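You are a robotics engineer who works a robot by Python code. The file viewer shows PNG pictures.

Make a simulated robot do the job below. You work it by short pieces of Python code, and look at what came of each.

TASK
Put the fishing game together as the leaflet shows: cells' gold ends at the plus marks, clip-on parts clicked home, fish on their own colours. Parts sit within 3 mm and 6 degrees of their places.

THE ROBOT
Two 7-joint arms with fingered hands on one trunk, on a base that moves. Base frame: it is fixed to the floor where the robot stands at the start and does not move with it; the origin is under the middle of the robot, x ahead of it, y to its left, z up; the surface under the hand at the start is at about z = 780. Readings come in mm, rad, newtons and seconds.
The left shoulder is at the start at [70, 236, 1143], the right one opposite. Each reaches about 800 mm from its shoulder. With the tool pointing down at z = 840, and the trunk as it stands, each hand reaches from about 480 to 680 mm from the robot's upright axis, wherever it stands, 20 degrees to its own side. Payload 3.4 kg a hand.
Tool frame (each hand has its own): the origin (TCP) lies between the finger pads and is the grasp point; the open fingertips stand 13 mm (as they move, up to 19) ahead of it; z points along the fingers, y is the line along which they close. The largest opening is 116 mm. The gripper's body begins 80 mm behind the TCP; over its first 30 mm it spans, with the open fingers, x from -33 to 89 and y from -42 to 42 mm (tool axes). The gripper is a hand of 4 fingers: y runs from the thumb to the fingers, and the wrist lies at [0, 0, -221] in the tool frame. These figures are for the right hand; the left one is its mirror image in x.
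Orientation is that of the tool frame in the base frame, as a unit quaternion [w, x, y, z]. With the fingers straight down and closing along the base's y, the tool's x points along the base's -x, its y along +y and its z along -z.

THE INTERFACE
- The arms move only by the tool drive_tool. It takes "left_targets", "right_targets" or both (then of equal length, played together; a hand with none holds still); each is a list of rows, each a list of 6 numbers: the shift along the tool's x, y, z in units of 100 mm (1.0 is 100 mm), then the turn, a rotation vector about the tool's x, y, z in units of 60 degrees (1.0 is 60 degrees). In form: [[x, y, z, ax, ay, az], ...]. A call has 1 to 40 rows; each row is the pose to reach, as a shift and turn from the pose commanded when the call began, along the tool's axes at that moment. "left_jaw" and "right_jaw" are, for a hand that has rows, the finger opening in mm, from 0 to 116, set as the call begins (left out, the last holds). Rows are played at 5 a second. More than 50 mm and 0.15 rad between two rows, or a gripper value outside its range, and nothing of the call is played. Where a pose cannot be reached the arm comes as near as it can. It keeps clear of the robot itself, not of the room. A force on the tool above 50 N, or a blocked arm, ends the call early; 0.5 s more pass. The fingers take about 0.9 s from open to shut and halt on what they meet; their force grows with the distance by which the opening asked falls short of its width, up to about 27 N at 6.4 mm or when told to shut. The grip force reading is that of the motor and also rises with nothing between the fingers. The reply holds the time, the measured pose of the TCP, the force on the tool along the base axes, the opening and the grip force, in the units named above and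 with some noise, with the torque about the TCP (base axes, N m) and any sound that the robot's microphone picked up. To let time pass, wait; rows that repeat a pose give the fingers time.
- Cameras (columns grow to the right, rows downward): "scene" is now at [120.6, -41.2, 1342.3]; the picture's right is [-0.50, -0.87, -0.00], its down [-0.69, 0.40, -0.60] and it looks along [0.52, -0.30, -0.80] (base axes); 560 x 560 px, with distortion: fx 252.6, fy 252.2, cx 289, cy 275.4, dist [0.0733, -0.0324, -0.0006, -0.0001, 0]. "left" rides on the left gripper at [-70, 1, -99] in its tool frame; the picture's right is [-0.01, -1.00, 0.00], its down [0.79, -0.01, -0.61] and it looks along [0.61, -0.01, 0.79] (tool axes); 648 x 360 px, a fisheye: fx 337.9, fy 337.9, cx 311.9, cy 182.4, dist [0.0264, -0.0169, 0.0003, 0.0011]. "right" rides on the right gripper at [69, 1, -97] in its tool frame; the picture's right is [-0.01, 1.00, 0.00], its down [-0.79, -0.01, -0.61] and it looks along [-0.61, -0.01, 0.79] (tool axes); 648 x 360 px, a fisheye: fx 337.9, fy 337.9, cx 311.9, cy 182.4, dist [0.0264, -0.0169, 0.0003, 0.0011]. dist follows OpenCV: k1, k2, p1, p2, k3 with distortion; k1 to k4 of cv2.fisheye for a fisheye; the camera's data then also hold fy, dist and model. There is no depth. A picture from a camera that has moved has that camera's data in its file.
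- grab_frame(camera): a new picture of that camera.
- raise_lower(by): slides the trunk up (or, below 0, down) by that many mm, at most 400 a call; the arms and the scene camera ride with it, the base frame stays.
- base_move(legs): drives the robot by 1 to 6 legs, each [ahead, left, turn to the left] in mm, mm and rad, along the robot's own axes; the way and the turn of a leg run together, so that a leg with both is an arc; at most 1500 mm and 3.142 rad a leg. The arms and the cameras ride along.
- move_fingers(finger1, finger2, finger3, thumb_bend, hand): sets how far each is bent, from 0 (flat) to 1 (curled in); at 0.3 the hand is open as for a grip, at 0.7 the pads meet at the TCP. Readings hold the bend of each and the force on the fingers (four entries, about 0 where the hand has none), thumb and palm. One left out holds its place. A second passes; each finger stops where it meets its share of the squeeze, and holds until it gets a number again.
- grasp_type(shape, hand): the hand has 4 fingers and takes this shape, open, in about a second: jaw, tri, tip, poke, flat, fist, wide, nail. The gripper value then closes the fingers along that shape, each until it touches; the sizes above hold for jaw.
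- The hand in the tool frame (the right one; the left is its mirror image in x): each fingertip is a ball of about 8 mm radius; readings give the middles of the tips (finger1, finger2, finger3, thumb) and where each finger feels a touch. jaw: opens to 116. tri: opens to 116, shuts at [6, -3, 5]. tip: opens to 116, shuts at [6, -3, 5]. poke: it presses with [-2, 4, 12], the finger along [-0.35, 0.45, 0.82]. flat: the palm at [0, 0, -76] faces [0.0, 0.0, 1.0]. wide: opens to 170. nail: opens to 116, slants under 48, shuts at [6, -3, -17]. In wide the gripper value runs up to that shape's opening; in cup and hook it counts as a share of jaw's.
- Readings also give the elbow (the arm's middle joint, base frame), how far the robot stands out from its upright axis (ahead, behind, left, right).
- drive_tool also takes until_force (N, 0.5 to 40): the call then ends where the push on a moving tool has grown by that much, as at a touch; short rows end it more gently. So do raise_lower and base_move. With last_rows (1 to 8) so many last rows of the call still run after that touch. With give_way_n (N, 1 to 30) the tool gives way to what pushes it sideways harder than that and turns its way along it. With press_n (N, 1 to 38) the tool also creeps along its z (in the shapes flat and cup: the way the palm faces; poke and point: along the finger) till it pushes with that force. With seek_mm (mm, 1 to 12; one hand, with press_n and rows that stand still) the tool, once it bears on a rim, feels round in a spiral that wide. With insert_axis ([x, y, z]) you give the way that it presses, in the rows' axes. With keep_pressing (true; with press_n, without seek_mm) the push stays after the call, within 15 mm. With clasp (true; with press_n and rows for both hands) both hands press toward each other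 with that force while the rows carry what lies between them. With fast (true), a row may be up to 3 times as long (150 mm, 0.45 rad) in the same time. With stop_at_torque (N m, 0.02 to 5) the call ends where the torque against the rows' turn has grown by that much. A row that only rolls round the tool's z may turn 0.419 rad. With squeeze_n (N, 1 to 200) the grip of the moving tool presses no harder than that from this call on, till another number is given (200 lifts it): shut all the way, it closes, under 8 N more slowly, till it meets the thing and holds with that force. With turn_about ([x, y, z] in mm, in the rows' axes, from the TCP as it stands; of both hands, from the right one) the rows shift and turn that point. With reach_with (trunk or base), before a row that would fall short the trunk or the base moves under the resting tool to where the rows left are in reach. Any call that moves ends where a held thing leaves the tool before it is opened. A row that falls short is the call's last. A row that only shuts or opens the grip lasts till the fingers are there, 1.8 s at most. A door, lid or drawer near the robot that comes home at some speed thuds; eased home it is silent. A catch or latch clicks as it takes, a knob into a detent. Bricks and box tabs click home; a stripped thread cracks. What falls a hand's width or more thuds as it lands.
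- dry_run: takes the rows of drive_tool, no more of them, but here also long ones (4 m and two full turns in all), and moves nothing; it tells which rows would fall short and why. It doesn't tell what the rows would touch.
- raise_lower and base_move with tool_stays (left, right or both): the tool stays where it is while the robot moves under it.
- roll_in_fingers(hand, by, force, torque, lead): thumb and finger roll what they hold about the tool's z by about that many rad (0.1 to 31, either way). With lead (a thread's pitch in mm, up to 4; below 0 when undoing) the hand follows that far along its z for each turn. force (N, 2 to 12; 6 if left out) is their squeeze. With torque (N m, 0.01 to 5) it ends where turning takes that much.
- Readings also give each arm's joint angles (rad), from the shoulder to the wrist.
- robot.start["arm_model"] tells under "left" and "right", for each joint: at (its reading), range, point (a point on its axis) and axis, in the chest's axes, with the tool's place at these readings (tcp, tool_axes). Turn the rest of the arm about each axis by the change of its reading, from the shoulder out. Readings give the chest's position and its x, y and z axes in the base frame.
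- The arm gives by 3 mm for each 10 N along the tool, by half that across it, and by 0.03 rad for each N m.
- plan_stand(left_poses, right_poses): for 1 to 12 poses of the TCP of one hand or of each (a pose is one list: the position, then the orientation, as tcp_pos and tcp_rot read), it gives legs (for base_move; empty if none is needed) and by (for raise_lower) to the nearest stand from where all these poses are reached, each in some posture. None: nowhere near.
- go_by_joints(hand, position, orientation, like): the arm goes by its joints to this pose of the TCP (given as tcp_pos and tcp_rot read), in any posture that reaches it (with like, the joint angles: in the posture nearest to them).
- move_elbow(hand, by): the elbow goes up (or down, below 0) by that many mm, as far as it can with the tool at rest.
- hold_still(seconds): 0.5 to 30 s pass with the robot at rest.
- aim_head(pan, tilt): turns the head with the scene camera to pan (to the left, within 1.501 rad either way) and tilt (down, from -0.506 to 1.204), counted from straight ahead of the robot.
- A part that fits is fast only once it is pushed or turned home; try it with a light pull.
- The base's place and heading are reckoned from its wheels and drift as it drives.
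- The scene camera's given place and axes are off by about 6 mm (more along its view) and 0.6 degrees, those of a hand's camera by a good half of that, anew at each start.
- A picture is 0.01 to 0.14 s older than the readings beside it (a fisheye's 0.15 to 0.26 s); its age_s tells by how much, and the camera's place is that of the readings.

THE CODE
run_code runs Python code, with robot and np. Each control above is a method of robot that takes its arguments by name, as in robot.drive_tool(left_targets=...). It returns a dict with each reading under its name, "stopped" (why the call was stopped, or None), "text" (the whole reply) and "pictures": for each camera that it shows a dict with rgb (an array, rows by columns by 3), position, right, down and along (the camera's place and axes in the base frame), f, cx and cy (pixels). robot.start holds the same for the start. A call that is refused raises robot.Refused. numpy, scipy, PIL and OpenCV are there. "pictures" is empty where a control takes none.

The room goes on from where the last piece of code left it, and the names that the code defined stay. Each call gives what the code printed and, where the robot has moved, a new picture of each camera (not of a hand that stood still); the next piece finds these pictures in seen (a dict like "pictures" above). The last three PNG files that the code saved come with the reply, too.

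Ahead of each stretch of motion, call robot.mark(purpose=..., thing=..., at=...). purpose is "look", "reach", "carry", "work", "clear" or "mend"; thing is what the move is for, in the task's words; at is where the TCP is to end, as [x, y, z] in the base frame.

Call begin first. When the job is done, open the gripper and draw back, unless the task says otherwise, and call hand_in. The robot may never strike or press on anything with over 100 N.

Request:
begin()

```text
The code runs in /workdir/runs/start0.
t: 0.0
left_tcp_pos: [404.8, -74.9, 1096.6]
left_tcp_rot: [0.001, 0.0, 1.0, 0.0]
left_wrist_force: [-0.4, 0.8, 1.4]
left_ft_torque: [-0.04, 0.02, -0.01]
left_gripper_width: 115.9
left_grasp_force: 0.1
left_shape: jaw
left_bend: [0.3, 0.3, 0.3, 0.3]
left_finger forces: [0.0, 0.0, 0.1, 0.0, 0.1, 0.1]
left_fingertips: [[-19.1, 65.6, 5.1], [18.7, 66.0, 4.6], [19.1, -65.9, 4.9], [-18.8, -66.7, 4.7]]
left_joint angles: [1.778, -0.023, -1.236, 1.349, -1.433, 1.932, -0.138]
left_elbow: [337.3, 204.1, 1207.9]
right_tcp_pos: [349.0, -457.5, 1033.6]
right_tcp_rot: [-0.001, -0.001, 1.0, 0.0]
right_wrist_force: [0.1, 0.7, 0.1]
right_ft_torque: [0.0, 0.0, 0.0]
right_gripper_width: 115.9
right_grasp_force: 0.1
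right_shape: jaw
right_bend: [0.3, 0.3, 0.3, 0.3]
right_finger forces: [0.0, 0.1, 0.1, 0.1, 0.0, 0.0]
right_fingertips: [[18.7, 66.0, 5.6], [-18.8, 66.3, 5.0], [-19.1, -65.8, 5.5], [18.9, -65.9, 4.7]]
right_joint angles: [-0.557, 1.436, 0.995, 1.96, 1.63, -2.014, -1.265]
right_elbow: [79.1, -511.1, 1123.2]
trunk travel left (down, up): [-650.0, 290.0]
robot x, y, heading: [-0.3, 0.9, -0.002]
stands out: [500.0, 263.0, 293.0, 572.0]
chest position: [2.6, -1.9, 1143.0]
chest axes: [[1.0, 0.0, -0.0022], [0.0, 1.0, 0.0019], [0.0022, -0.0019, 1.0]]
head pan, tilt: [-0.518, 0.92]
at 0 s; pictures: scene, right, left
```

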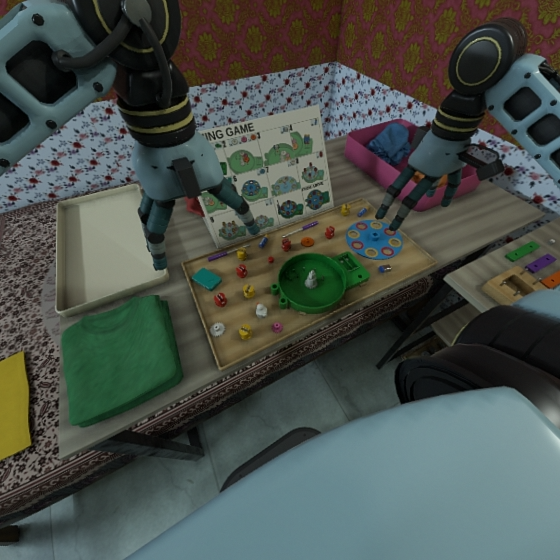

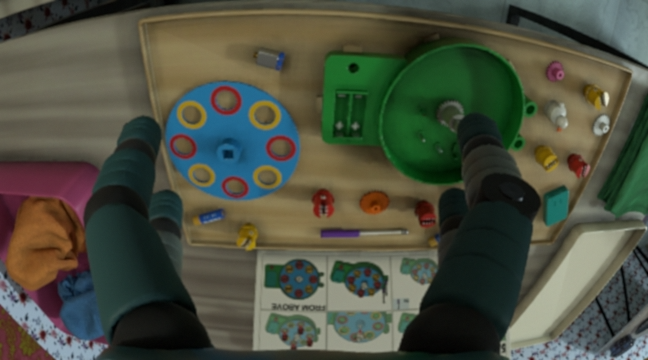

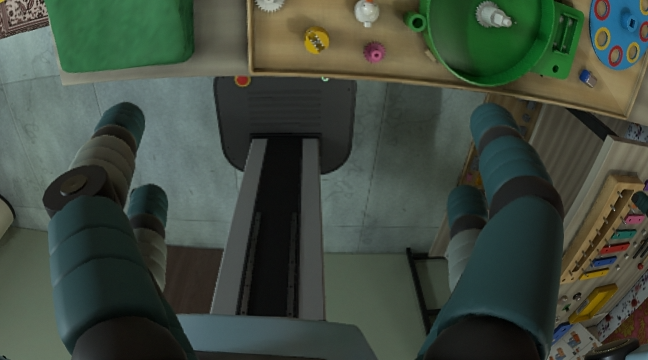

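```python
import cv2, os
from PIL import Image
print(os.getcwd())
print(robot.start.keys())
for k,v in robot.start['pictures'].items():
    print(k,{kk:(vv if kk!='rgb' else vv.shape) for kk,vv in v.items()})
def crop(p,box,s,name):
    rgb=p['rgb'] if isinstance(p,dict) else p
    x0,y0,x1,y1=box
    im=cv2.resize(np.ascontiguousarray(rgb[y0:y1,x0:x1]),None,fx=s,fy=s,interpolation=cv2.INTER_CUBIC)
    Image.fromarray(im).save(name)
P=robot.start['pictures']
crop(P['scene'],(180,95,350,260),6,'a.png')
crop(P['scene'],(170,190,450,380),4,'b.png')
crop(P['right'],(120,0,648,360),2.4,'c.png')
print(robot.start['arm_model'])
```

```text
/workdir/runs/start0
dict_keys(['stopped', 'text', 't', 'left_tcp_pos', 'left_tcp_rot', 'left_wrist_force', 'left_ft_torque', 'left_gripper_width', 'left_grasp_force', 'left_shape', 'left_bend', 'left_finger forces', 'left_fingertips', 'left_joint angles', 'left_elbow', 'right_tcp_pos', 'right_tcp_rot', 'right_wrist_force', 'right_ft_torque', 'right_gripper_width', 'right_grasp_force', 'right_shape', 'right_bend', 'right_finger forces', 'right_fingertips', 'right_joint angles', 'right_elbow', 'trunk travel left (down, up)', 'robot x, y, heading', 'stands out', 'chest position', 'chest axes', 'head pan, tilt', 'pictures', 'arm_model'])
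scene {'position': array([ 120.6,  -41.2, 1342.3]), 'right': array([-4.955e-01, -8.686e-01, -6.000e-04]), 'down': array([-0.6926,  0.3956, -0.6032]), 'along': array([ 0.5241, -0.2985, -0.7976]), 'f': 252.6, 'cx': 289.0, 'cy': 275.4, 'fy': 252.2, 'dist': array([ 0.0733, -0.0324, -0.0006, -0.0001,  0.    ]), 'model': 'radial', 'age_s': 0.046, 'rgb': (560, 560, 3)}
right {'position': array([ 279.1, -456.2, 1129.5]), 'right': array([9.4e-03, 1.0e+00, 2.0e-04]), 'down': array([ 0.7952, -0.0077,  0.6062]), 'along': array([ 0.6062, -0.0056, -0.7953]), 'f': 337.9, 'cx': 311.9, 'cy': 182.4, 'fy': 337.9, 'dist': array([ 0.0264, -0.0169,  0.0003,  0.0011]), 'model': 'fisheye', 'age_s': 0.194, 'rgb': (360, 648, 3)}
left {'position': array([ 475.2,  -75. , 1197.2]), 'right': array([ 8.8e-03, -1.0e+00, -1.0e-04]), 'down': array([-0.7943, -0.007 ,  0.6076]), 'along': array([-0.6076, -0.0053, -0.7942]), 'f': 337.9, 'cx': 311.9, 'cy': 182.4, 'fy': 337.9, 'dist': array([ 0.0264, -0.0169,  0.0003,  0.0011]), 'model': 'fisheye', 'age_s': 0.222, 'rgb': (360, 648, 3)}
{'left': {'at': [1.77762, -0.02304, -1.23587, 1.34879, -1.43257, 1.93208, -0.13788], 'range': [[-1.15192, 2.96706], [-0.40143, 2.56563], [-2.56563, 2.56563], [0.03491, 2.51327], [-2.86234, 2.86234], [-2.00713, 2.00713], [-3.00197, 3.00197]], 'point': [[67.5, 171.4, -0.1], [67.5, 238.3, -0.2], [147.7, 236.5, 16.8], [332.4, 205.1, 65.7], [372.7, 120.5, 104.1], [399.1, -70.5, 177.8], [399.4, -70.6, 122.8]], 'axis': [[0.0, -1.0, 0.0019], [-0.2075, 0.0019, 0.9782], [-0.978, 0.0226, -0.2075], [0.1886, -0.3305, -0.9248], [-0.128, 0.9254, -0.3568], [0.9904, 0.1384, 0.0035], [-0.004, 0.003, 1.0]], 'slides': [False, False, False, False, False, False, False], 'tcp': [400.0, -71.1, -43.7], 'tool_axes': [[-1.0, -0.0009, -0.004], [-0.0008, 1.0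, -0.003], [0.004, -0.003, -1.0]]}, 'right': {'at': [-0.55676, 1.43728, 0.99554, 1.9607, 1.62944, -2.01446, -1.26484], 'range': [[-1.15192, 2.96706], [-0.40143, 2.56563], [-2.56563, 2.56563], [0.03491, 2.51327], [-2.86234, 2.86234], [-2.00713, 2.00713], [-3.00197, 3.00197]], 'point': [[67.5, -167.0, 0.6], [67.5, -233.9, 0.7], [61.7, -315.2, -8.4], [74.1, -508.2, -17.7], [165.5, -509.0, 25.9], [342.9, -452.4, 114.9], [343.1, -452.6, 59.9]], 'axis': [[0.0, -1.0, 0.0019], [-0.8501, 0.001, 0.5266], [-0.0701, -0.9913, -0.1113], [-0.4294, -0.0707, 0.9004], [0.8595, 0.2742, 0.4314], [0.3021, -0.9533, 0.0041], [0.0035, -0.0032, -1.0]], 'slides': [False, False, False, False, False, False, False], 'tcp': [343.7, -453.2, -106.5], 'tool_axes': [[-1.0, -0.0009, -0.0035], [-0.0009, 1.0, -0.0032], [0.0035, -0.0032, -1.0]]}}
at 0 s; pictures: a.png, b.png, c.png
```

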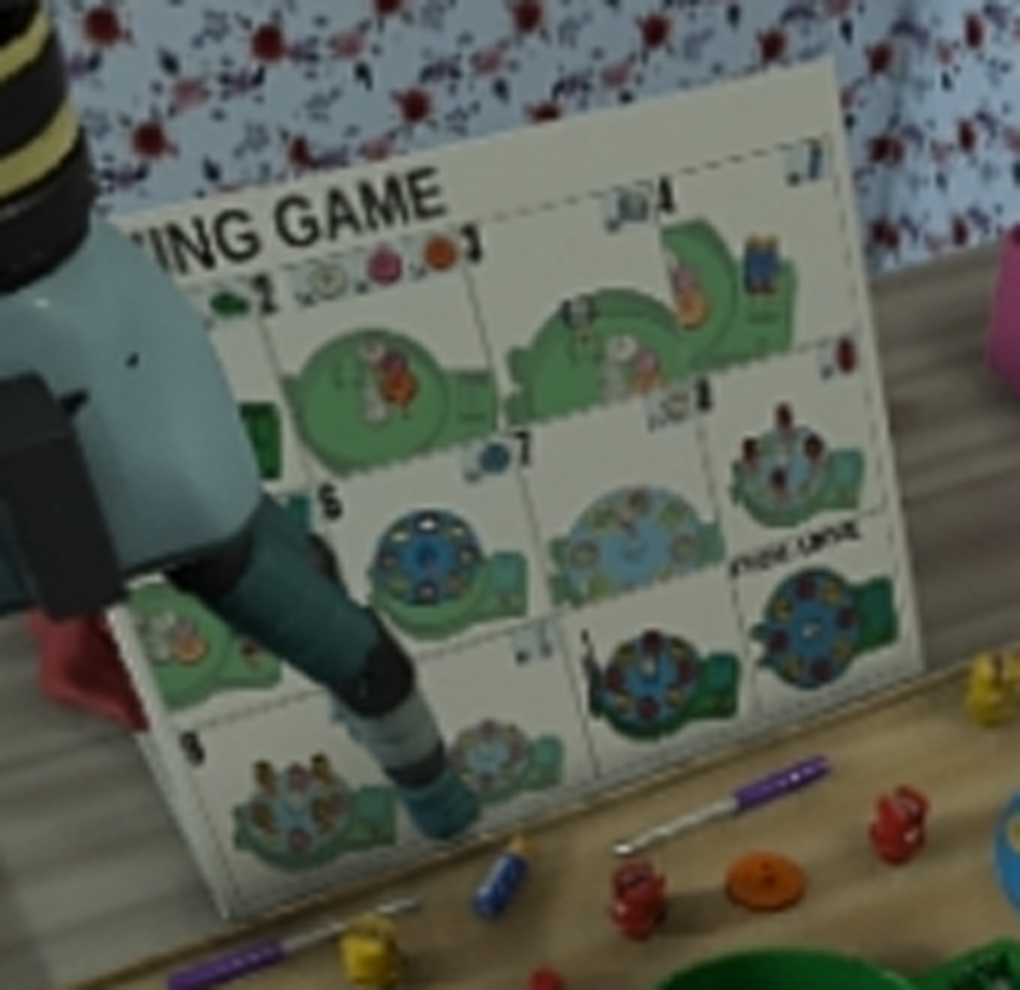

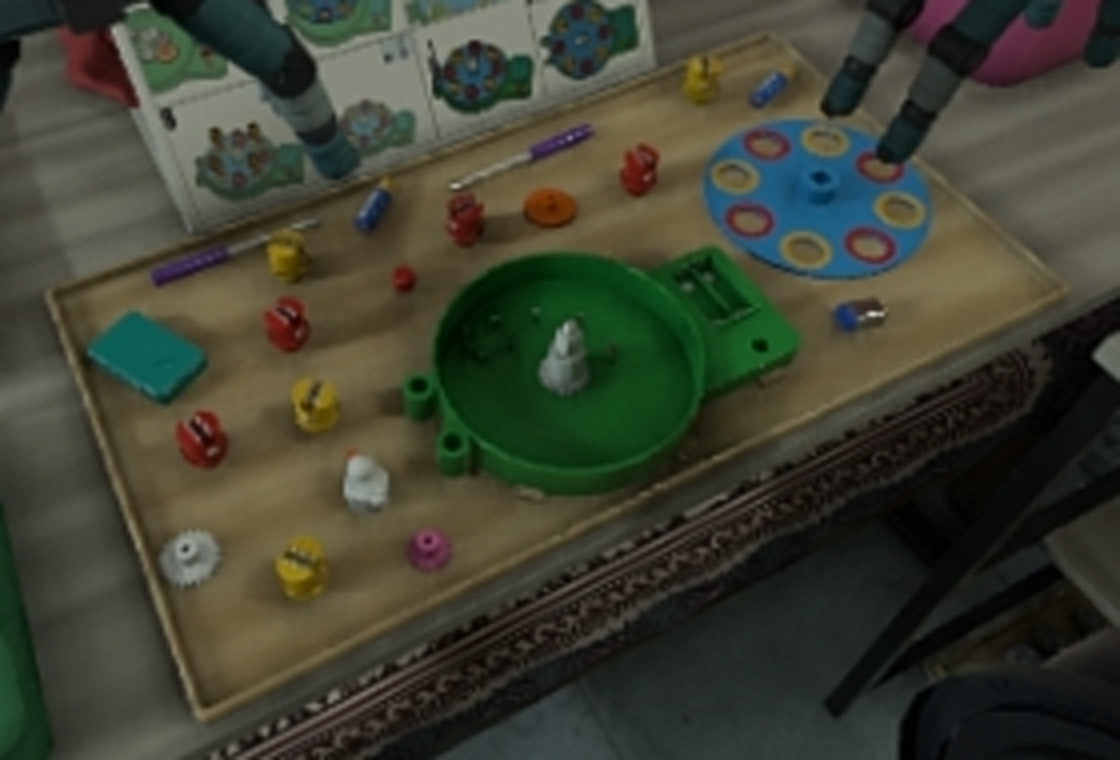

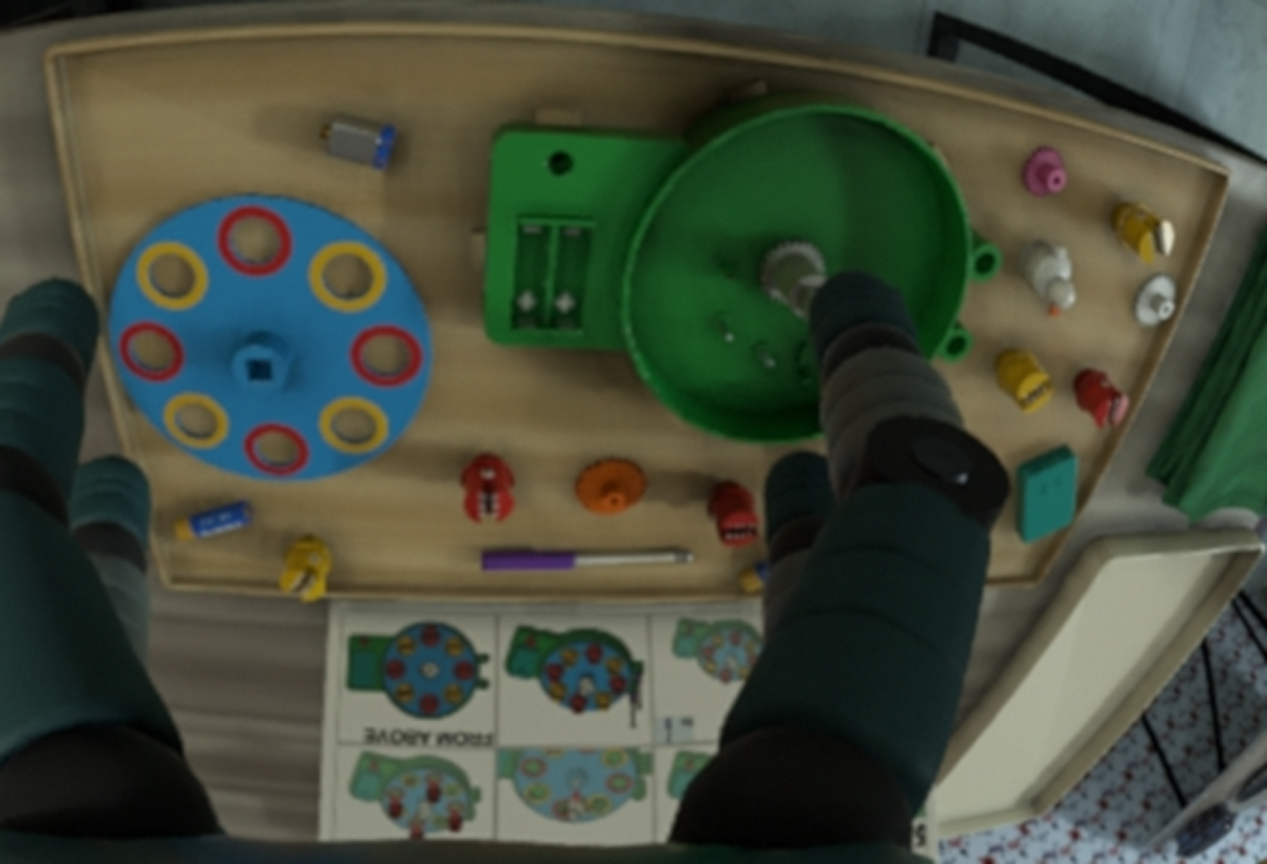

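```python
import time
from scipy.spatial.transform import Rotation as Rot
np.set_printoptions(precision=1,suppress=True,linewidth=160)
def Kmat(p): return np.array([[p['f'],0,p['cx']],[0,p.get('fy',p['f']),p['cy']],[0,0,1.]])
def Rcam(p):
    R=np.stack([p['right'],p['down'],p['along']],1).astype(float)
    u,s,vt=np.linalg.svd(R); return u@vt
def rays(p,uv):
    uv=np.asarray(uv,float).reshape(-1,1,2)
    if p['model']=='fisheye': n=cv2.fisheye.undistortPoints(uv,Kmat(p),np.asarray(p['dist'],float).reshape(4,1))
    else: n=cv2.undistortPointsIter(uv,Kmat(p),np.asarray(p['dist'],float),None,None,(3,100,1e-9))
    n=n.reshape(-1,2); d=np.c_[n,np.ones(len(n))]@Rcam(p).T
    return d/np.linalg.norm(d,axis=1,keepdims=True)
def proj(p,X):
    X=np.asarray(X,float).reshape(-1,3); c=(X-p['position'])@Rcam(p)
    if p['model']=='fisheye':
        r=np.hypot(c[:,0],c[:,1]); th=np.arctan2(r,c[:,2]); k=p['dist']
        td=th*(1+k[0]*th**2+k[1]*th**4+k[2]*th**6+k[3]*th**8); s=td/np.maximum(r,1e-9)
        return np.c_[p['f']*c[:,0]*s+p['cx'],p['fy']*c[:,1]*s+p['cy']]
    x=c[:,0]/c[:,2]; y=c[:,1]/c[:,2]; k1,k2,p1,p2,k3=p['dist']; r2=x*x+y*y
    f=1+k1*r2+k2*r2**2+k3*r2**3
    xd=x*f+2*p1*x*y+p2*(r2+2*x*x); yd=y*f+p1*(r2+2*y*y)+2*p2*x*y
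    return np.c_[p['f']*xd+p['cx'],p['fy']*yd+p['cy']]
def onz(p,uv,z):
    d=rays(p,uv); t=(z-p['position'][2])/d[:,2]; return p['position']+d*t[:,None]
def tri(obs):
    A=np.zeros((3,3));b=np.zeros(3);L=[]
    for p,uv in obs:
        d=rays(p,uv)[0]; M=np.eye(3)-np.outer(d,d); A+=M; b+=M@p['position']; L.append((M,p['position']))
    X=np.linalg.solve(A,b); return X,[round(float(np.linalg.norm(M@(X-o))),2) for M,o in L]
def ortho(p,xr,yr,z,s,name=None,grid=None):
    # top view: image up = +x, image left = +y
    xs=np.arange(xr[1],xr[0],-1/s); ys=np.arange(yr[1],yr[0],-1/s)
    Y,X=np.meshgrid(ys,xs); uv=proj(p,np.c_[X.ravel(),Y.ravel(),np.full(X.size,z)]).astype(np.float32)
    im=cv2.remap(np.ascontiguousarray(p['rgb']),uv[:,0].reshape(X.shape),uv[:,1].reshape(X.shape),cv2.INTER_CUBIC)
    im=np.clip(im,0,255).astype(np.uint8)
    if grid:
        for x in np.arange(np.ceil(xr[0]/grid)*grid,xr[1],grid):
            r=int(round((xr[1]-x)*s)); cv2.line(im,(0,r),(12,r),(255,255,255),1); cv2.putText(im,'%d'%x,(14,r+4),0,0.4,(255,255,255),1)
            for y in np.arange(np.ceil(yr[0]/grid)*grid,yr[1],grid):
                c=int(round((yr[1]-y)*s)); cv2.drawMarker(im,(c,r),(255,255,255),cv2.MARKER_CROSS,5,1)
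        for y in np.arange(np.ceil(yr[0]/grid)*grid,yr[1],grid):
            c=int(round((yr[1]-y)*s)); cv2.putText(im,'%d'%y,(c-14,12),0,0.4,(255,255,255),1)
    if name: Image.fromarray(im).save(name)
    return im
def grab(cam,n=1):
    ps=[]
    for i in range(n):
        r=robot.grab_frame(camera=cam); p=r['pictures'][cam] if 'pictures' in r else r
        ps.append(p)
    q=dict(ps[-1]); q['rgb']=np.clip(np.mean([p['rgb'].astype(np.float32) for p in ps],0)+0.5,0,255).astype(np.uint8)
    for k in ('position','right','down','along'): q[k]=np.mean([p[k] for p in ps],0)
    return q
t0=time.time()
S0=grab('scene',8); R0=grab('right',8); L0=grab('left',8)
print(time.time()-t0)
print(S0['position'],R0['position'],L0['position'])
# tray corners
print(tri([(S0,(170+1066/4,190+290/4)),(R0,(120+50/2.4,52/2.4))]))
print(tri([(S0,(170+205/4,190+715/4)),(R0,(120+1226/2.4,175/2.4)),(L0,(250,72))]))
print(tri([(S0,(170+768/4,190+35/4)),(R0,(120+165/2.4,586/2.4))]))
print(tri([(S0,(170+50/4,190+290/4)),(R0,(120+1040/2.4,582/2.4))]))
print('leaflet',tri([(S0,(180+925/6,95+668/6)),(R0,(120+328/2.4,603/2.4))]))
ortho(S0,(330,700),(-580,60),785,2,'a.png',50)
ortho(R0,(330,700),(-580,60),785,2,'b.png',50)
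crop(S0,(180,95,350,260),6,'c.png')
```

```text
16.866074085235596
[ 120.6  -41.2 1342.3] [ 279.1 -456.2 1129.5] [ 475.2  -75.  1197.2]
(array([ 325.8, -645.3,  772.8]), [1.22, 1.22])
(array([343.3,  -0. , 784.7]), [2.24, 8.98, 7.18])
(array([ 671.3, -659.8,  772.5]), [3.76, 3.76])
(array([684.2,  -9.8, 782.6]), [3.55, 3.55])
leaflet (array([ 687.3, -548.4,  771.1]), [2.89, 2.89])
at 0 s; pictures: a.png, b.png, c.png
```

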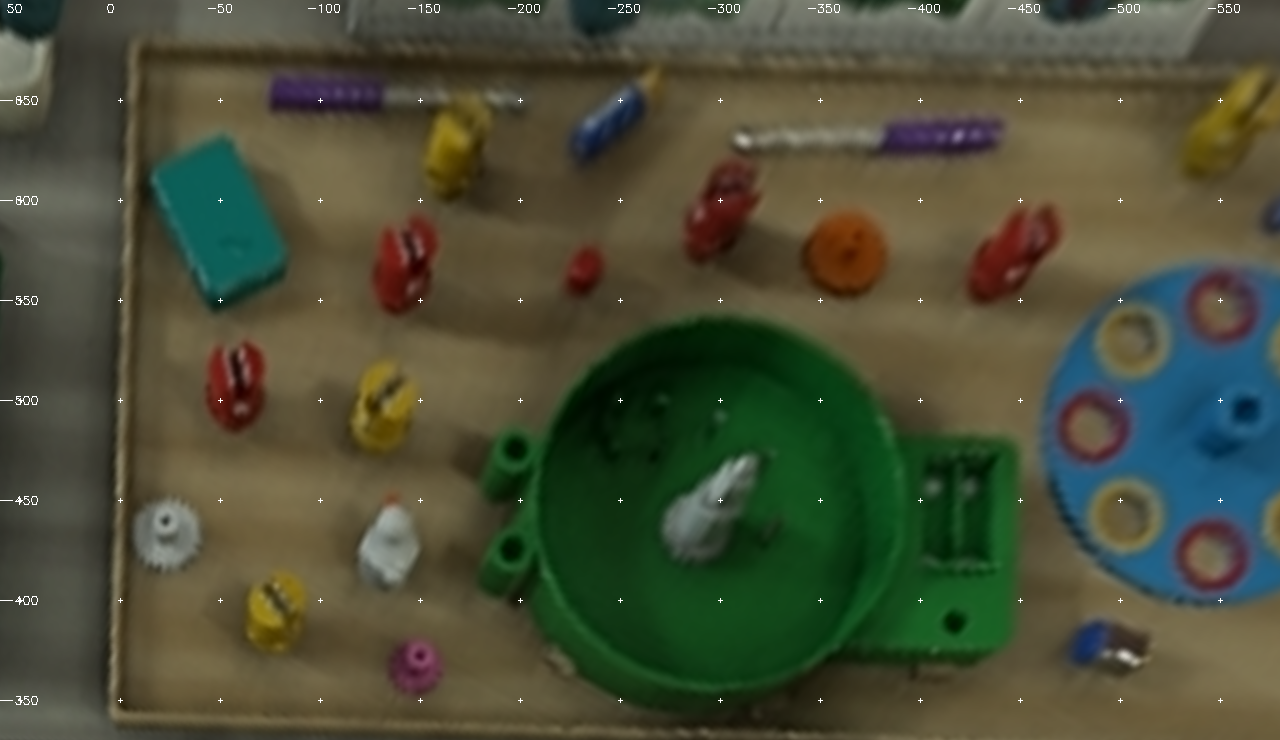

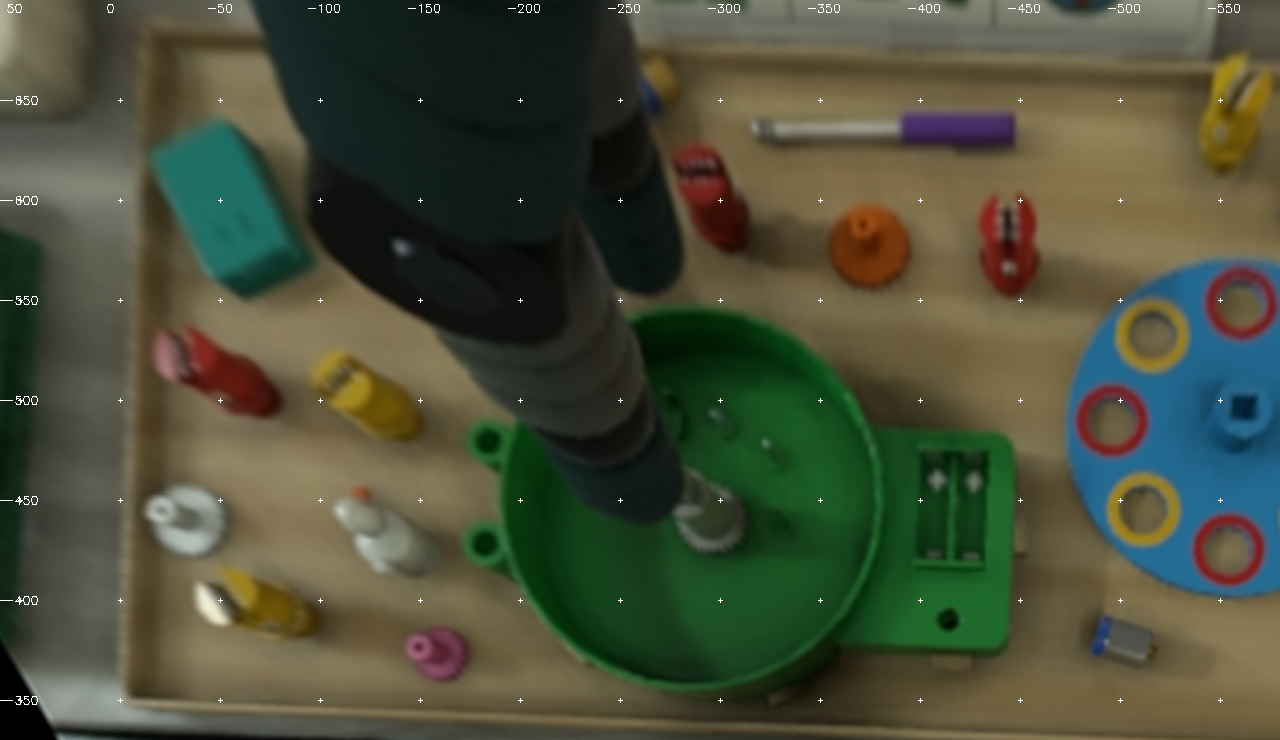

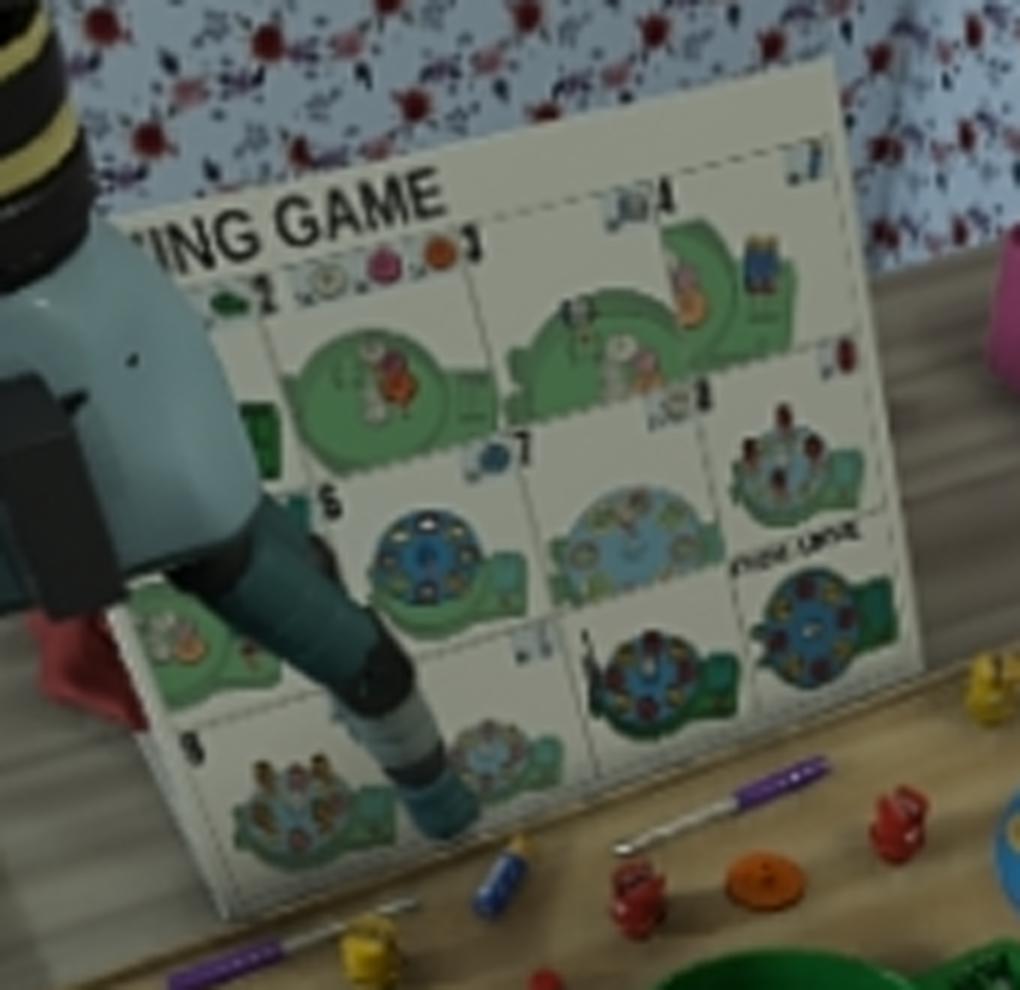

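```python
ortho(S0,(-200,900),(-1200,400),0,0.7,'a.png',100)
ortho(L0,(-600,500),(-1200,600),0,0.7,'b.png',100)
ortho(S0,(-100,1100),(-1200,400),775,0.7,'c.png',100)
# leaflet plane
from scipy.optimize import least_squares
uvL=np.array([[180+925/6,95+668/6],[180+833/6,95+60/6],[180+228/6,95+918/6]])
print(onz(S0,uvL[[0,2]],778))
```

```text
[[ 676.5 -539.9  778. ]
 [ 688.7 -117.2  778. ]]
at 0 s; pictures: a.png, b.png, c.png
```

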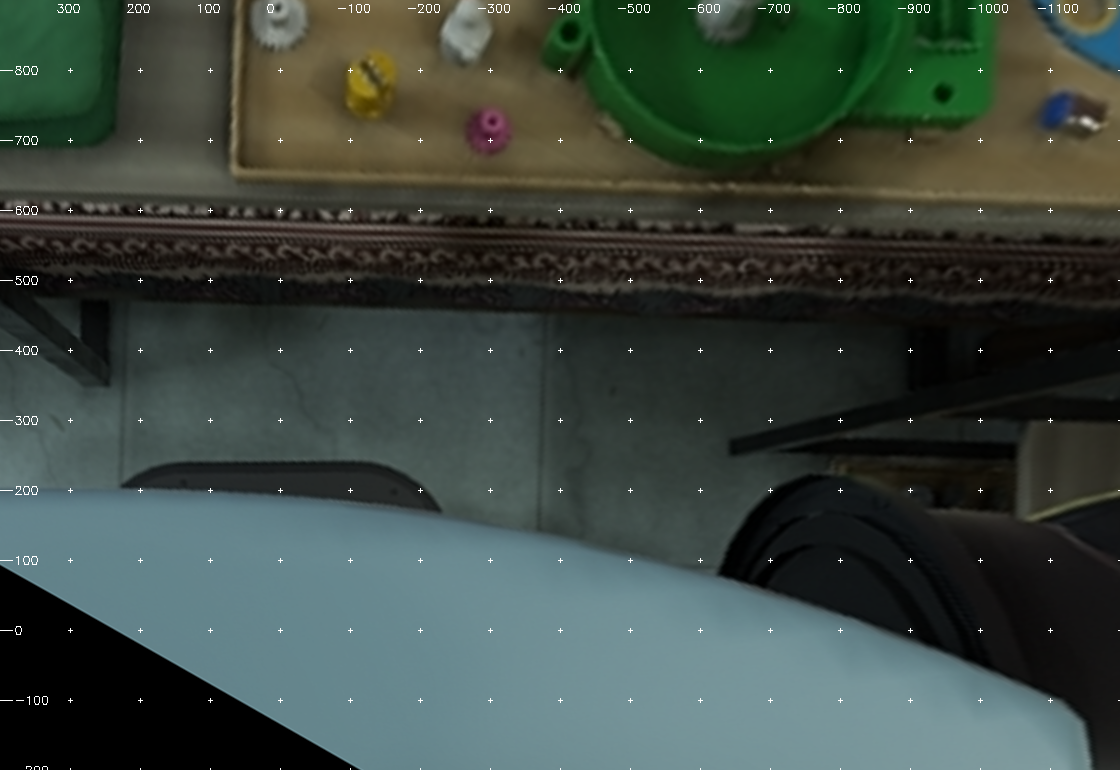

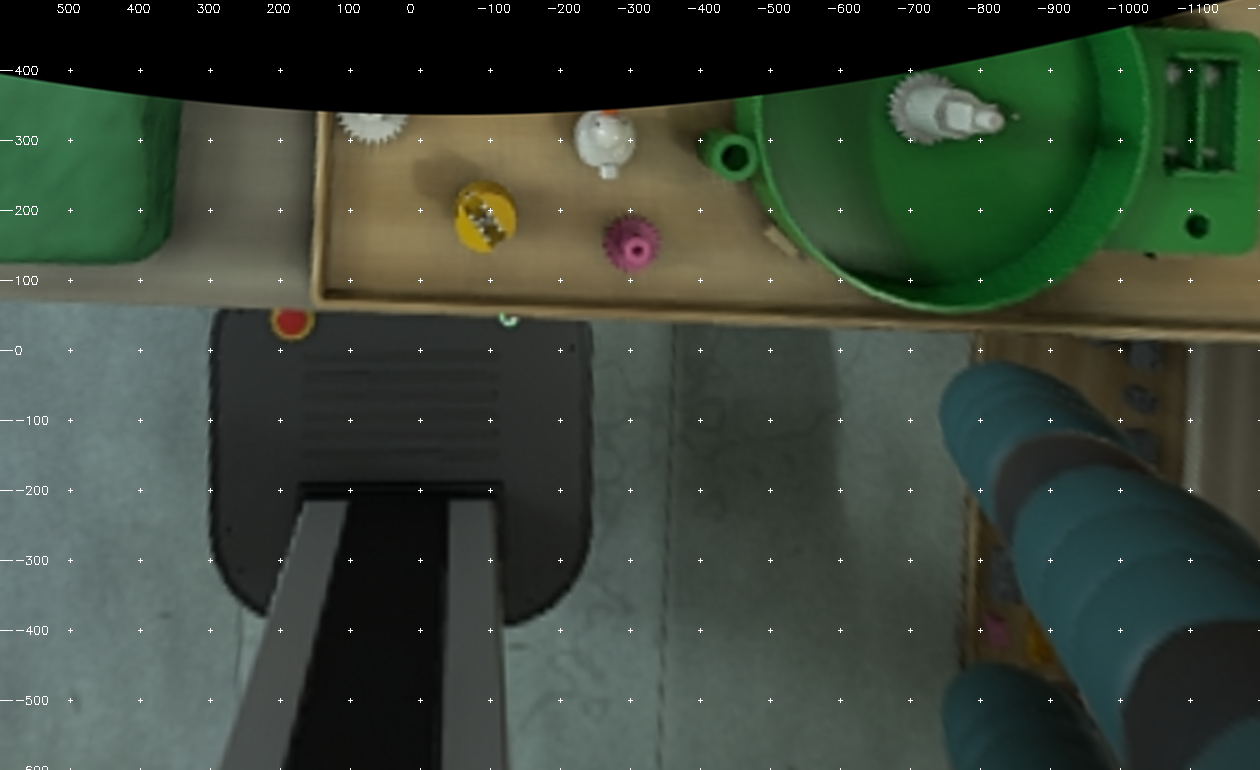

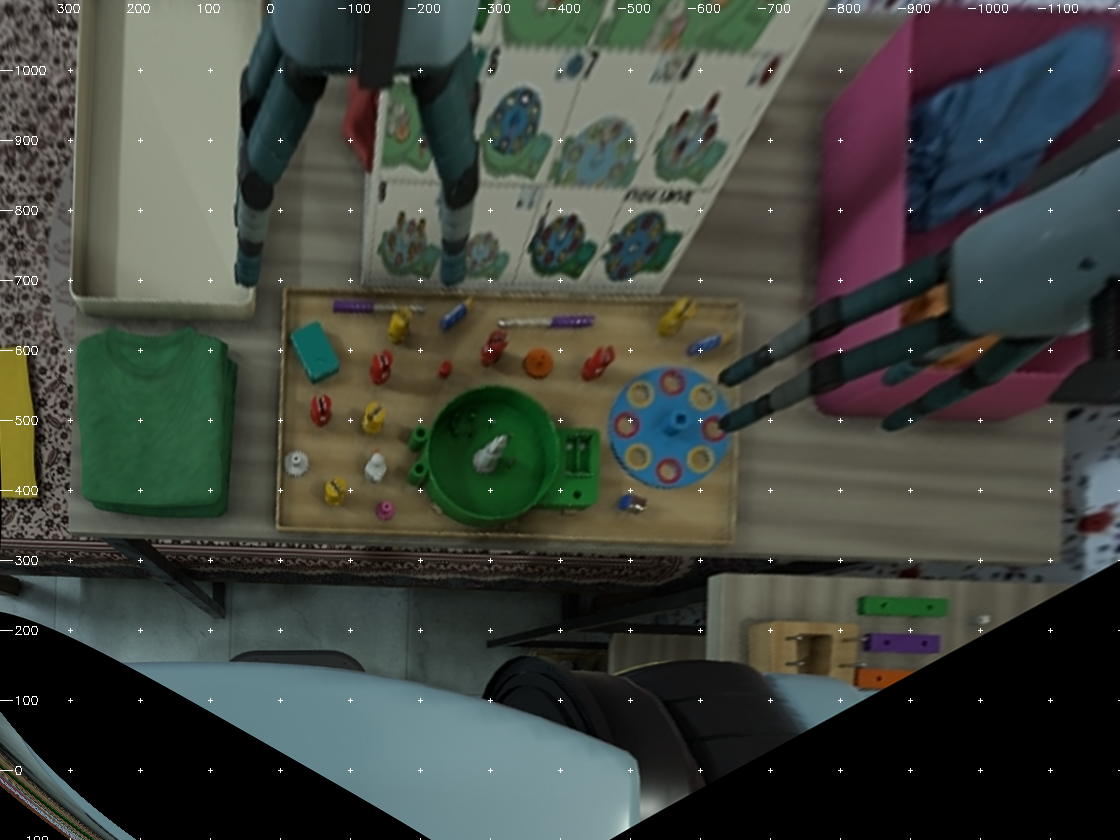

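```python
AM=robot.start['arm_model']
def fk(hand,q,full=False):
    m=AM[hand]; R=np.eye(3); t=np.zeros(3); pts=[]; axs=[]
    for i in range(7):
        a=np.array(m['axis'][i]); a=a/np.linalg.norm(a); p=np.array(m['point'][i])
        pts.append(R@p+t); axs.append(R@a)
        th=q[i]-m['at'][i]; Kx=np.array([[0,-a[2],a[1]],[a[2],0,-a[0]],[-a[1],a[0],0]])
        Ri=np.eye(3)+np.sin(th)*Kx+(1-np.cos(th))*Kx@Kx
        t=R@(p-Ri@p)+t; R=R@Ri
    T=R@np.array(m['tcp'])+t; RT=R@np.array(m['tool_axes']).T
    return (T,RT,np.array(pts),np.array(axs)) if full else (T,RT)
def ik(hand,pos,R,q0,it=60):
    lo,hi=np.array(AM[hand]['range']).T; q=np.clip(np.array(q0,float),lo,hi); mid=(lo+hi)/2
    for k in range(it):
        T,RT,pts,axs=fk(hand,q,True)
        e=np.r_[(pos-T)/300,Rot.from_matrix(R@RT.T).as_rotvec()]
        J=np.r_[np.cross(axs,T-pts).T/300,axs.T]
        w=np.ones(7)
        g=-(((q-mid)/((hi-lo)/2))**7)*0.15*(k<it-12)
        for _ in range(3):
            Jw=J*w; Jp=Jw.T@np.linalg.inv(Jw@Jw.T+1e-4*np.eye(6)); dq=w*(Jp@e+(np.eye(7)-Jp@Jw)@g)
            bad=((q>=hi-1e-6)&(dq>0))|((q<=lo+1e-6)&(dq<0))
            if not bad.any(): break
            w[bad]=0
        dq*=min(1,0.3/max(1e-9,abs(dq).max())); q=np.clip(q+dq,lo,hi)
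    T,RT=fk(hand,q)
    return q,np.linalg.norm(pos-T),np.linalg.norm(Rot.from_matrix(R@RT.T).as_rotvec()),np.minimum(q-lo,hi-q).min()
def Rdown(yaw):  # yaw in deg about base z; 0: tool x=-X, y=+Y
    return Rot.from_euler('z',yaw,degrees=True).as_matrix()@np.diag([-1.,1,-1])
q0=np.array(AM['right']['at'])
for dz in (0,100,200):
  for yaw in (0,):
    print('trunk',dz,'yaw',yaw)
    for x in (700,650,600,550,500,450,400,350):
        row=[]
        for y in (200,100,0,-100,-200,-300,-400):
            q,ep,er,mg=ik('right',np.array([x,y,790-1143-dz]),Rdown(yaw),q0)
            row.append('%5.2f'%mg if ep<1 and er<0.01 else '  -- ')
        print(x,' '.join(row))
```

```text
trunk 0 yaw 0
700   --    --    --    --    --    --    -- 
650   --    --    --    --    --    --    -- 
600   --    --    --    --    --    --    -- 
550   --    --    --    --    --    --    -- 
500   --    --    --    --    --   0.00  0.00
450   --    --    --    --    --   0.09  0.15
400   --    --    --    --   0.03  0.20  0.33
350   --    --    --    --   0.09  0.31  0.48
trunk 100 yaw 0
700   --    --    --    --    --    --    -- 
650   --    --    --    --    --    --    -- 
600   --    --    --    --    --    --    -- 
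550   --    --    --    --    --    --    -- 
500   --    --    --    --    --    --    -- 
450   --    --    --    --    --    --    -- 
400   --    --    --    --    --    --    -- 
350   --    --    --    --    --    --   0.70
trunk 200 yaw 0
700   --    --    --    --    --    --    -- 
650   --    --    --    --    --    --    -- 
600   --    --    --    --    --    --    -- 
550   --    --    --    --    --    --    -- 
500   --    --    --    --    --    --    -- 
450   --    --    --    --    --    --    -- 
400   --    --    --    --    --    --    -- 
350   --    --    --    --    --    --   0.90
at 0 s; pictures: none, as the robot has not moved
```

```python
np.set_printoptions(precision=2,suppress=True,linewidth=160)
print(fk('right',q0,True))
for P_ in ([500,-200,-353],[550,-250,-353],[400,-100,-353]):
    q,ep,er,mg=ik('right',np.array(P_),Rdown(0),q0); print(q,ep,er,mg)
def ik2(hand,pos,R,q0):
    lo,hi=np.array(AM[hand]['range']).T
    def f(q):
        T,RT=fk(hand,q); return np.r_[(pos-T)/100,3*Rot.from_matrix(R@RT.T).as_rotvec(),0.02*((q-(lo+hi)/2)/((hi-lo)/2))**3]
    s=least_squares(f,np.clip(q0,lo+1e-3,hi-1e-3),bounds=(lo,hi),max_nfev=60); q=s.x
    T,RT=fk(hand,q)
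    return q,np.linalg.norm(pos-T),np.linalg.norm(Rot.from_matrix(R@RT.T).as_rotvec()),np.minimum(q-lo,hi-q).min()
for P_ in ([500,-200,-353],[550,-250,-353],[400,-100,-353]):
    print(ik2('right',np.array(P_),Rdown(0),q0))
ST=robot.start
def Rq(q): return Rot.from_quat([q[1],q[2],q[3],q[0]]).as_matrix()
def row(p0,R0,p,R): return list(np.r_[R0.T@(np.array(p,float)-p0)/100,Rot.from_matrix(R0.T@R).as_rotvec()/np.radians(60)])
p0=np.array(ST['right_tcp_pos']);Rr0=Rq(ST['right_tcp_rot'])
for P_ in ([500,-200,790],[600,-250,790],[400,-100,790],[420,-290,790]):
    print(P_,robot.dry_run(right_targets=[row(p0,Rr0,P_,Rdown(0))])['text'])
```

```text
(array([ 343.7, -453.2, -106.5]), array([[-1., -0.,  0.],
       [-0.,  1., -0.],
       [-0., -0., -1.]]), array([[  67.5, -167. ,    0.6],
       [  67.5, -233.9,    0.7],
       [  61.7, -315.2,   -8.4],
       [  74.1, -508.2,  -17.7],
       [ 165.5, -509. ,   25.9],
       [ 342.9, -452.4,  114.9],
       [ 343.1, -452.6,   59.9]]), array([[ 0.  , -1.  ,  0.  ],
       [-0.85,  0.  ,  0.53],
       [-0.07, -0.99, -0.11],
       [-0.43, -0.07,  0.9 ],
       [ 0.86,  0.27,  0.43],
       [ 0.3 , -0.95,  0.  ],
       [ 0.  , -0.  , -1.  ]]))
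[-1.15  2.57  0.61  1.69  1.93 -0.8  -0.76] 25.29475335433572 0.04634069962138455 0.0
[-1.15  2.57  0.54  1.51  2.09 -0.8  -1.02] 34.62687236359249 0.06394743879543278 0.0
[-1.15  2.57  0.74  2.07  1.63 -0.83 -0.25] 38.93918439522963 0.07106497241944879 0.0
(array([-1.15,  2.57,  0.61,  1.69,  1.93, -0.8 , -0.76]), np.float64(25.294446936951605), np.float64(0.04634255980271538), np.float64(2.220446049250313e-16))
(array([-1.15,  2.57,  0.54,  1.51,  2.09, -0.8 , -1.02]), np.float64(34.62657851864986), np.float64(0.06394921034819198), np.float64(7.105427357601002e-15))
(array([-1.15,  2.57,  0.74,  2.07,  1.63, -0.83, -0.25]), np.float64(38.9390069373751), np.float64(0.07106605362740216), np.float64(2.220446049250313e-16))
[500, -200, 790] right hand would fall short: row 1 (row 1: joint 1, 2 at its end (1 is at the shoulder); short by 31.0 mm and 0.0 rad; another posture of the arm reaches the last pose; with reach_with the robot looks for a place from which the rows are in reach)
right fingertips at the last pose, as now bent (base frame): [[480.0, -133.0, 786.0], [518.0, -133.0, 786.0], [518.0, -265.0, 786.0], [480.0, -265.0, 786.0]]
[600, -250, 790] right hand would fall short: row 1 (row 1: joint 1, 2 at its end (1 is at the shoulder); short by 82.0 mm and 0.0 rad; another posture of the arm reaches the last pose; with reach_with the robot looks for a place from which the rows are in reach)
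right fingertips at the last pose, as now bent (base frame): [[580.0, -183.0, 786.0], [618.0, -183.0, 786.0], [618.0, -315.0, 786.0], [580.0, -315.0, 786.0]]
[400, -100, 790] right hand would fall short: row 1 (row 1: the arm would meet the other arm; short by 106.0 mm and 0.0 rad; another posture of the arm reaches the last pose; with reach_with the robot looks for a place from which the rows are in reach)
right fingertips at the last pose, as now bent (base frame): [[380.0, -33.0, 786.0], [418.0, -33.0, 786.0], [418.0, -165.0, 786.0], [380.0, -165.0, 786.0]]
[420, -290, 790] every row is in reach
right fingertips at the last pose, as now bent (base frame): [[400.0, -223.0, 786.0], [438.0, -223.0, 786.0], [438.0, -355.0, 786.0], [400.0, -355.0, 786.0]]
at 0 s; pictures: scene
```

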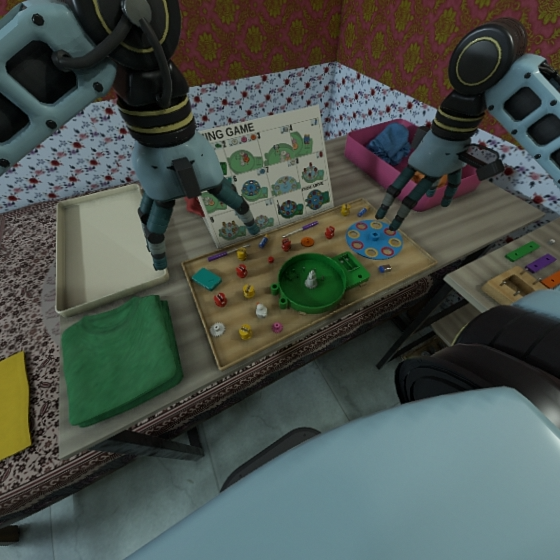

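```python
rng=np.random.default_rng(0)
def ikall(hand,pos,R,n=12):
    lo,hi=np.array(AM[hand]['range']).T; out=[]
    for i in range(n):
        q,ep,er,mg=ik(hand,pos,R,lo+(hi-lo)*(0.15+0.7*rng.random(7)),80)
        if ep<1 and er<0.01: out.append((q,mg,fk(hand,q,True)[2][3]))
    return out
for o in ikall('right',np.array([450,-50,-353]),Rdown(0),20): print(o)
print()
for o in ikall('left',np.array([450,50,-353]),Rdown(0),20): print(o)
```

```text
(array([ 1.44,  0.4 , -1.82,  1.6 ,  1.44, -1.28, -0.34]), np.float64(0.731097559168493), array([ 327.55, -313.66,  -39.89]))
(array([ 0.34, -0.3 , -0.31,  1.59, -0.18, -2.01, -1.25]), np.float64(0.0), array([ 179.08, -144.85, -234.33]))
(array([ 1.13,  0.41, -1.44,  1.6 ,  1.17, -1.53, -0.41]), np.float64(0.4790701413713194), array([ 306.08, -317.63, -107.48]))
(array([ 0.31, -0.4 , -0.23,  1.59,  2.82,  1.98,  1.79]), np.float64(1.2212453270876722e-15), array([ 169.89, -121.48, -228.43]))
(array([ 1.28,  0.42, -1.63,  1.6 ,  1.3 , -1.41, -0.36]), np.float64(0.6010833072561403), array([ 318.08, -318.78,  -74.39]))
(array([ 1.02,  0.39, -1.3 ,  1.6 ,  1.07, -1.61, -0.45]), np.float64(0.3939342348265824), array([ 295.79, -312.95, -130.69]))
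(array([ 1.56,  0.36, -1.97,  1.6 , -1.59,  1.17,  2.81]), np.float64(0.18893048341640784), array([ 332.92, -304.8 ,  -12.06]))
(array([ 0.76,  0.28, -0.98,  1.6 ,  0.78, -1.81, -0.59]), np.float64(0.2001537053097051), array([ 265.21, -286.94, -182.94]))

(array([ 0.31, -0.4 , -0.24,  1.59,  2.82,  1.98, -1.34]), np.float64(6.661338147750939e-16), array([ 170.89,  124.87, -228.41]))
(array([ 0.34, -0.3 , -0.32,  1.59, -0.18, -2.01,  1.9 ]), np.float64(8.881784197001252e-16), array([ 180.11,  147.84, -234.23]))
(array([ 0.87,  0.33, -1.12,  1.59,  0.91, -1.73,  2.62]), np.float64(0.27377292389123187), array([ 279.97,  301.14, -163.1 ]))
(array([ 1.26,  0.41, -1.6 ,  1.59, -1.86,  1.43, -0.36]), np.float64(0.5781714835436216), array([317.55, 319.79, -80.57]))
(array([ 1.26,  0.41, -1.6 ,  1.59, -1.86,  1.43, -0.36]), np.float64(0.5782721086663223), array([317.56, 319.79, -80.54]))
(array([ 0.34, -0.3 , -0.32,  1.59, -0.18, -2.01,  1.9 ]), np.float64(4.440892098500626e-16), array([ 180.11,  147.84, -234.23]))
(array([ 0.71,  0.23, -0.91,  1.59,  0.7 , -1.85,  2.5 ]), np.float64(0.15391791360758367), array([ 257.59,  277.88, -194.96]))
(array([ 0.88,  0.33, -1.13,  1.59,  0.92, -1.72,  2.63]), np.float64(0.2831947458215305), array([ 281.49,  302.47, -160.57]))
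(array([ 0.34, -0.3 , -0.32,  1.59, -0.18, -2.01,  1.9 ]), np.float64(8.881784197001252e-16), array([ 180.11,  147.84, -234.23]))
(array([ 1.  ,  0.37, -1.28,  1.59,  1.04, -1.63,  2.69]), np.float64(0.31318383163576025), array([ 294.89,  312.49, -135.91]))
(array([ 0.34, -0.3 , -0.32,  1.59, -0.18, -2.01,  1.9 ]), np.float64(8.881784197001252e-16), array([ 180.11,  147.84, -234.23]))
(array([ 1.26,  0.41, -1.6 ,  1.59,  1.28, -1.43,  2.78]), np.float64(0.22543860309786679), array([317.58, 319.88, -80.39]))
(array([ 0.31, -0.4 , -0.24,  1.59,  2.82,  1.98, -1.34]), np.float64(6.661338147750939e-16), array([ 170.89,  124.87, -228.41]))
at 0 s; pictures: none, as the robot has not moved
```

```python
crop(L0,(480,60,648,360),3.5,'a.png')
crop(S0,(380,200,560,420),5,'b.png')
d=rays(S0,uvL[[1]])[0]
for y in (-535,-540,-545,-550):
    t=(y-S0['position'][1])/d[1]; print(S0['position']+t*d)
ortho(L0,(-700,500),(-1400,-300),780,0.8,'c.png',100)
for yaw,hand,qq in ((0,'right',[1.2,.4,-1.5,1.6,1.25,-1.45,-.4]),):
  for z in (790,880):
    print('z',z)
    for x in (620,590,560,500,450,400,350,300):
        r_=[]
        for y in (150,100,50,0,-100,-200,-300):
            q,ep,er,mg=ik(hand,np.array([x,y,z-1143.]),Rdown(yaw),qq)
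            r_.append('%5.2f'%mg if ep<1 and er<0.01 else '  -- ')
        print(x,' '.join(r_))
```

```text
[ 812.41 -535.   1041.61]
[ 819.41 -540.   1038.56]
[ 826.42 -545.   1035.52]
[ 833.42 -550.   1032.47]
z 790
620   --    --    --    --    --   0.55  0.50
590   --    --    --    --   0.57  0.62  0.63
560   --    --    --   0.34  0.60  0.62  0.64
500   --   0.13  0.37  0.56  0.60  0.62  0.65
450  0.04  0.28  0.48  0.58  0.59  0.62  0.67
400  0.15  0.35  0.54  0.58  0.58  0.51  0.53
350  0.19  0.38  0.56  0.56  0.42  0.31  0.33
300  0.20  0.38  0.55  0.49  0.25  0.14  0.16
z 880
620   --    --    --    --   0.46  0.48  0.48
590   --    --    --   0.23  0.49  0.49  0.49
560   --    --   0.18  0.42  0.50  0.50  0.49
500   --   0.20  0.41  0.50  0.51  0.50  0.49
450  0.10  0.32  0.51  0.52  0.51  0.50  0.49
400  0.18  0.37  0.53  0.53  0.51  0.41  0.43
350  0.21  0.39  0.54  0.53  0.32  0.21  0.23
300  0.20  0.38  0.55  0.39  0.14  0.02  0.04
at 0 s; pictures: a.png, b.png, c.png
```

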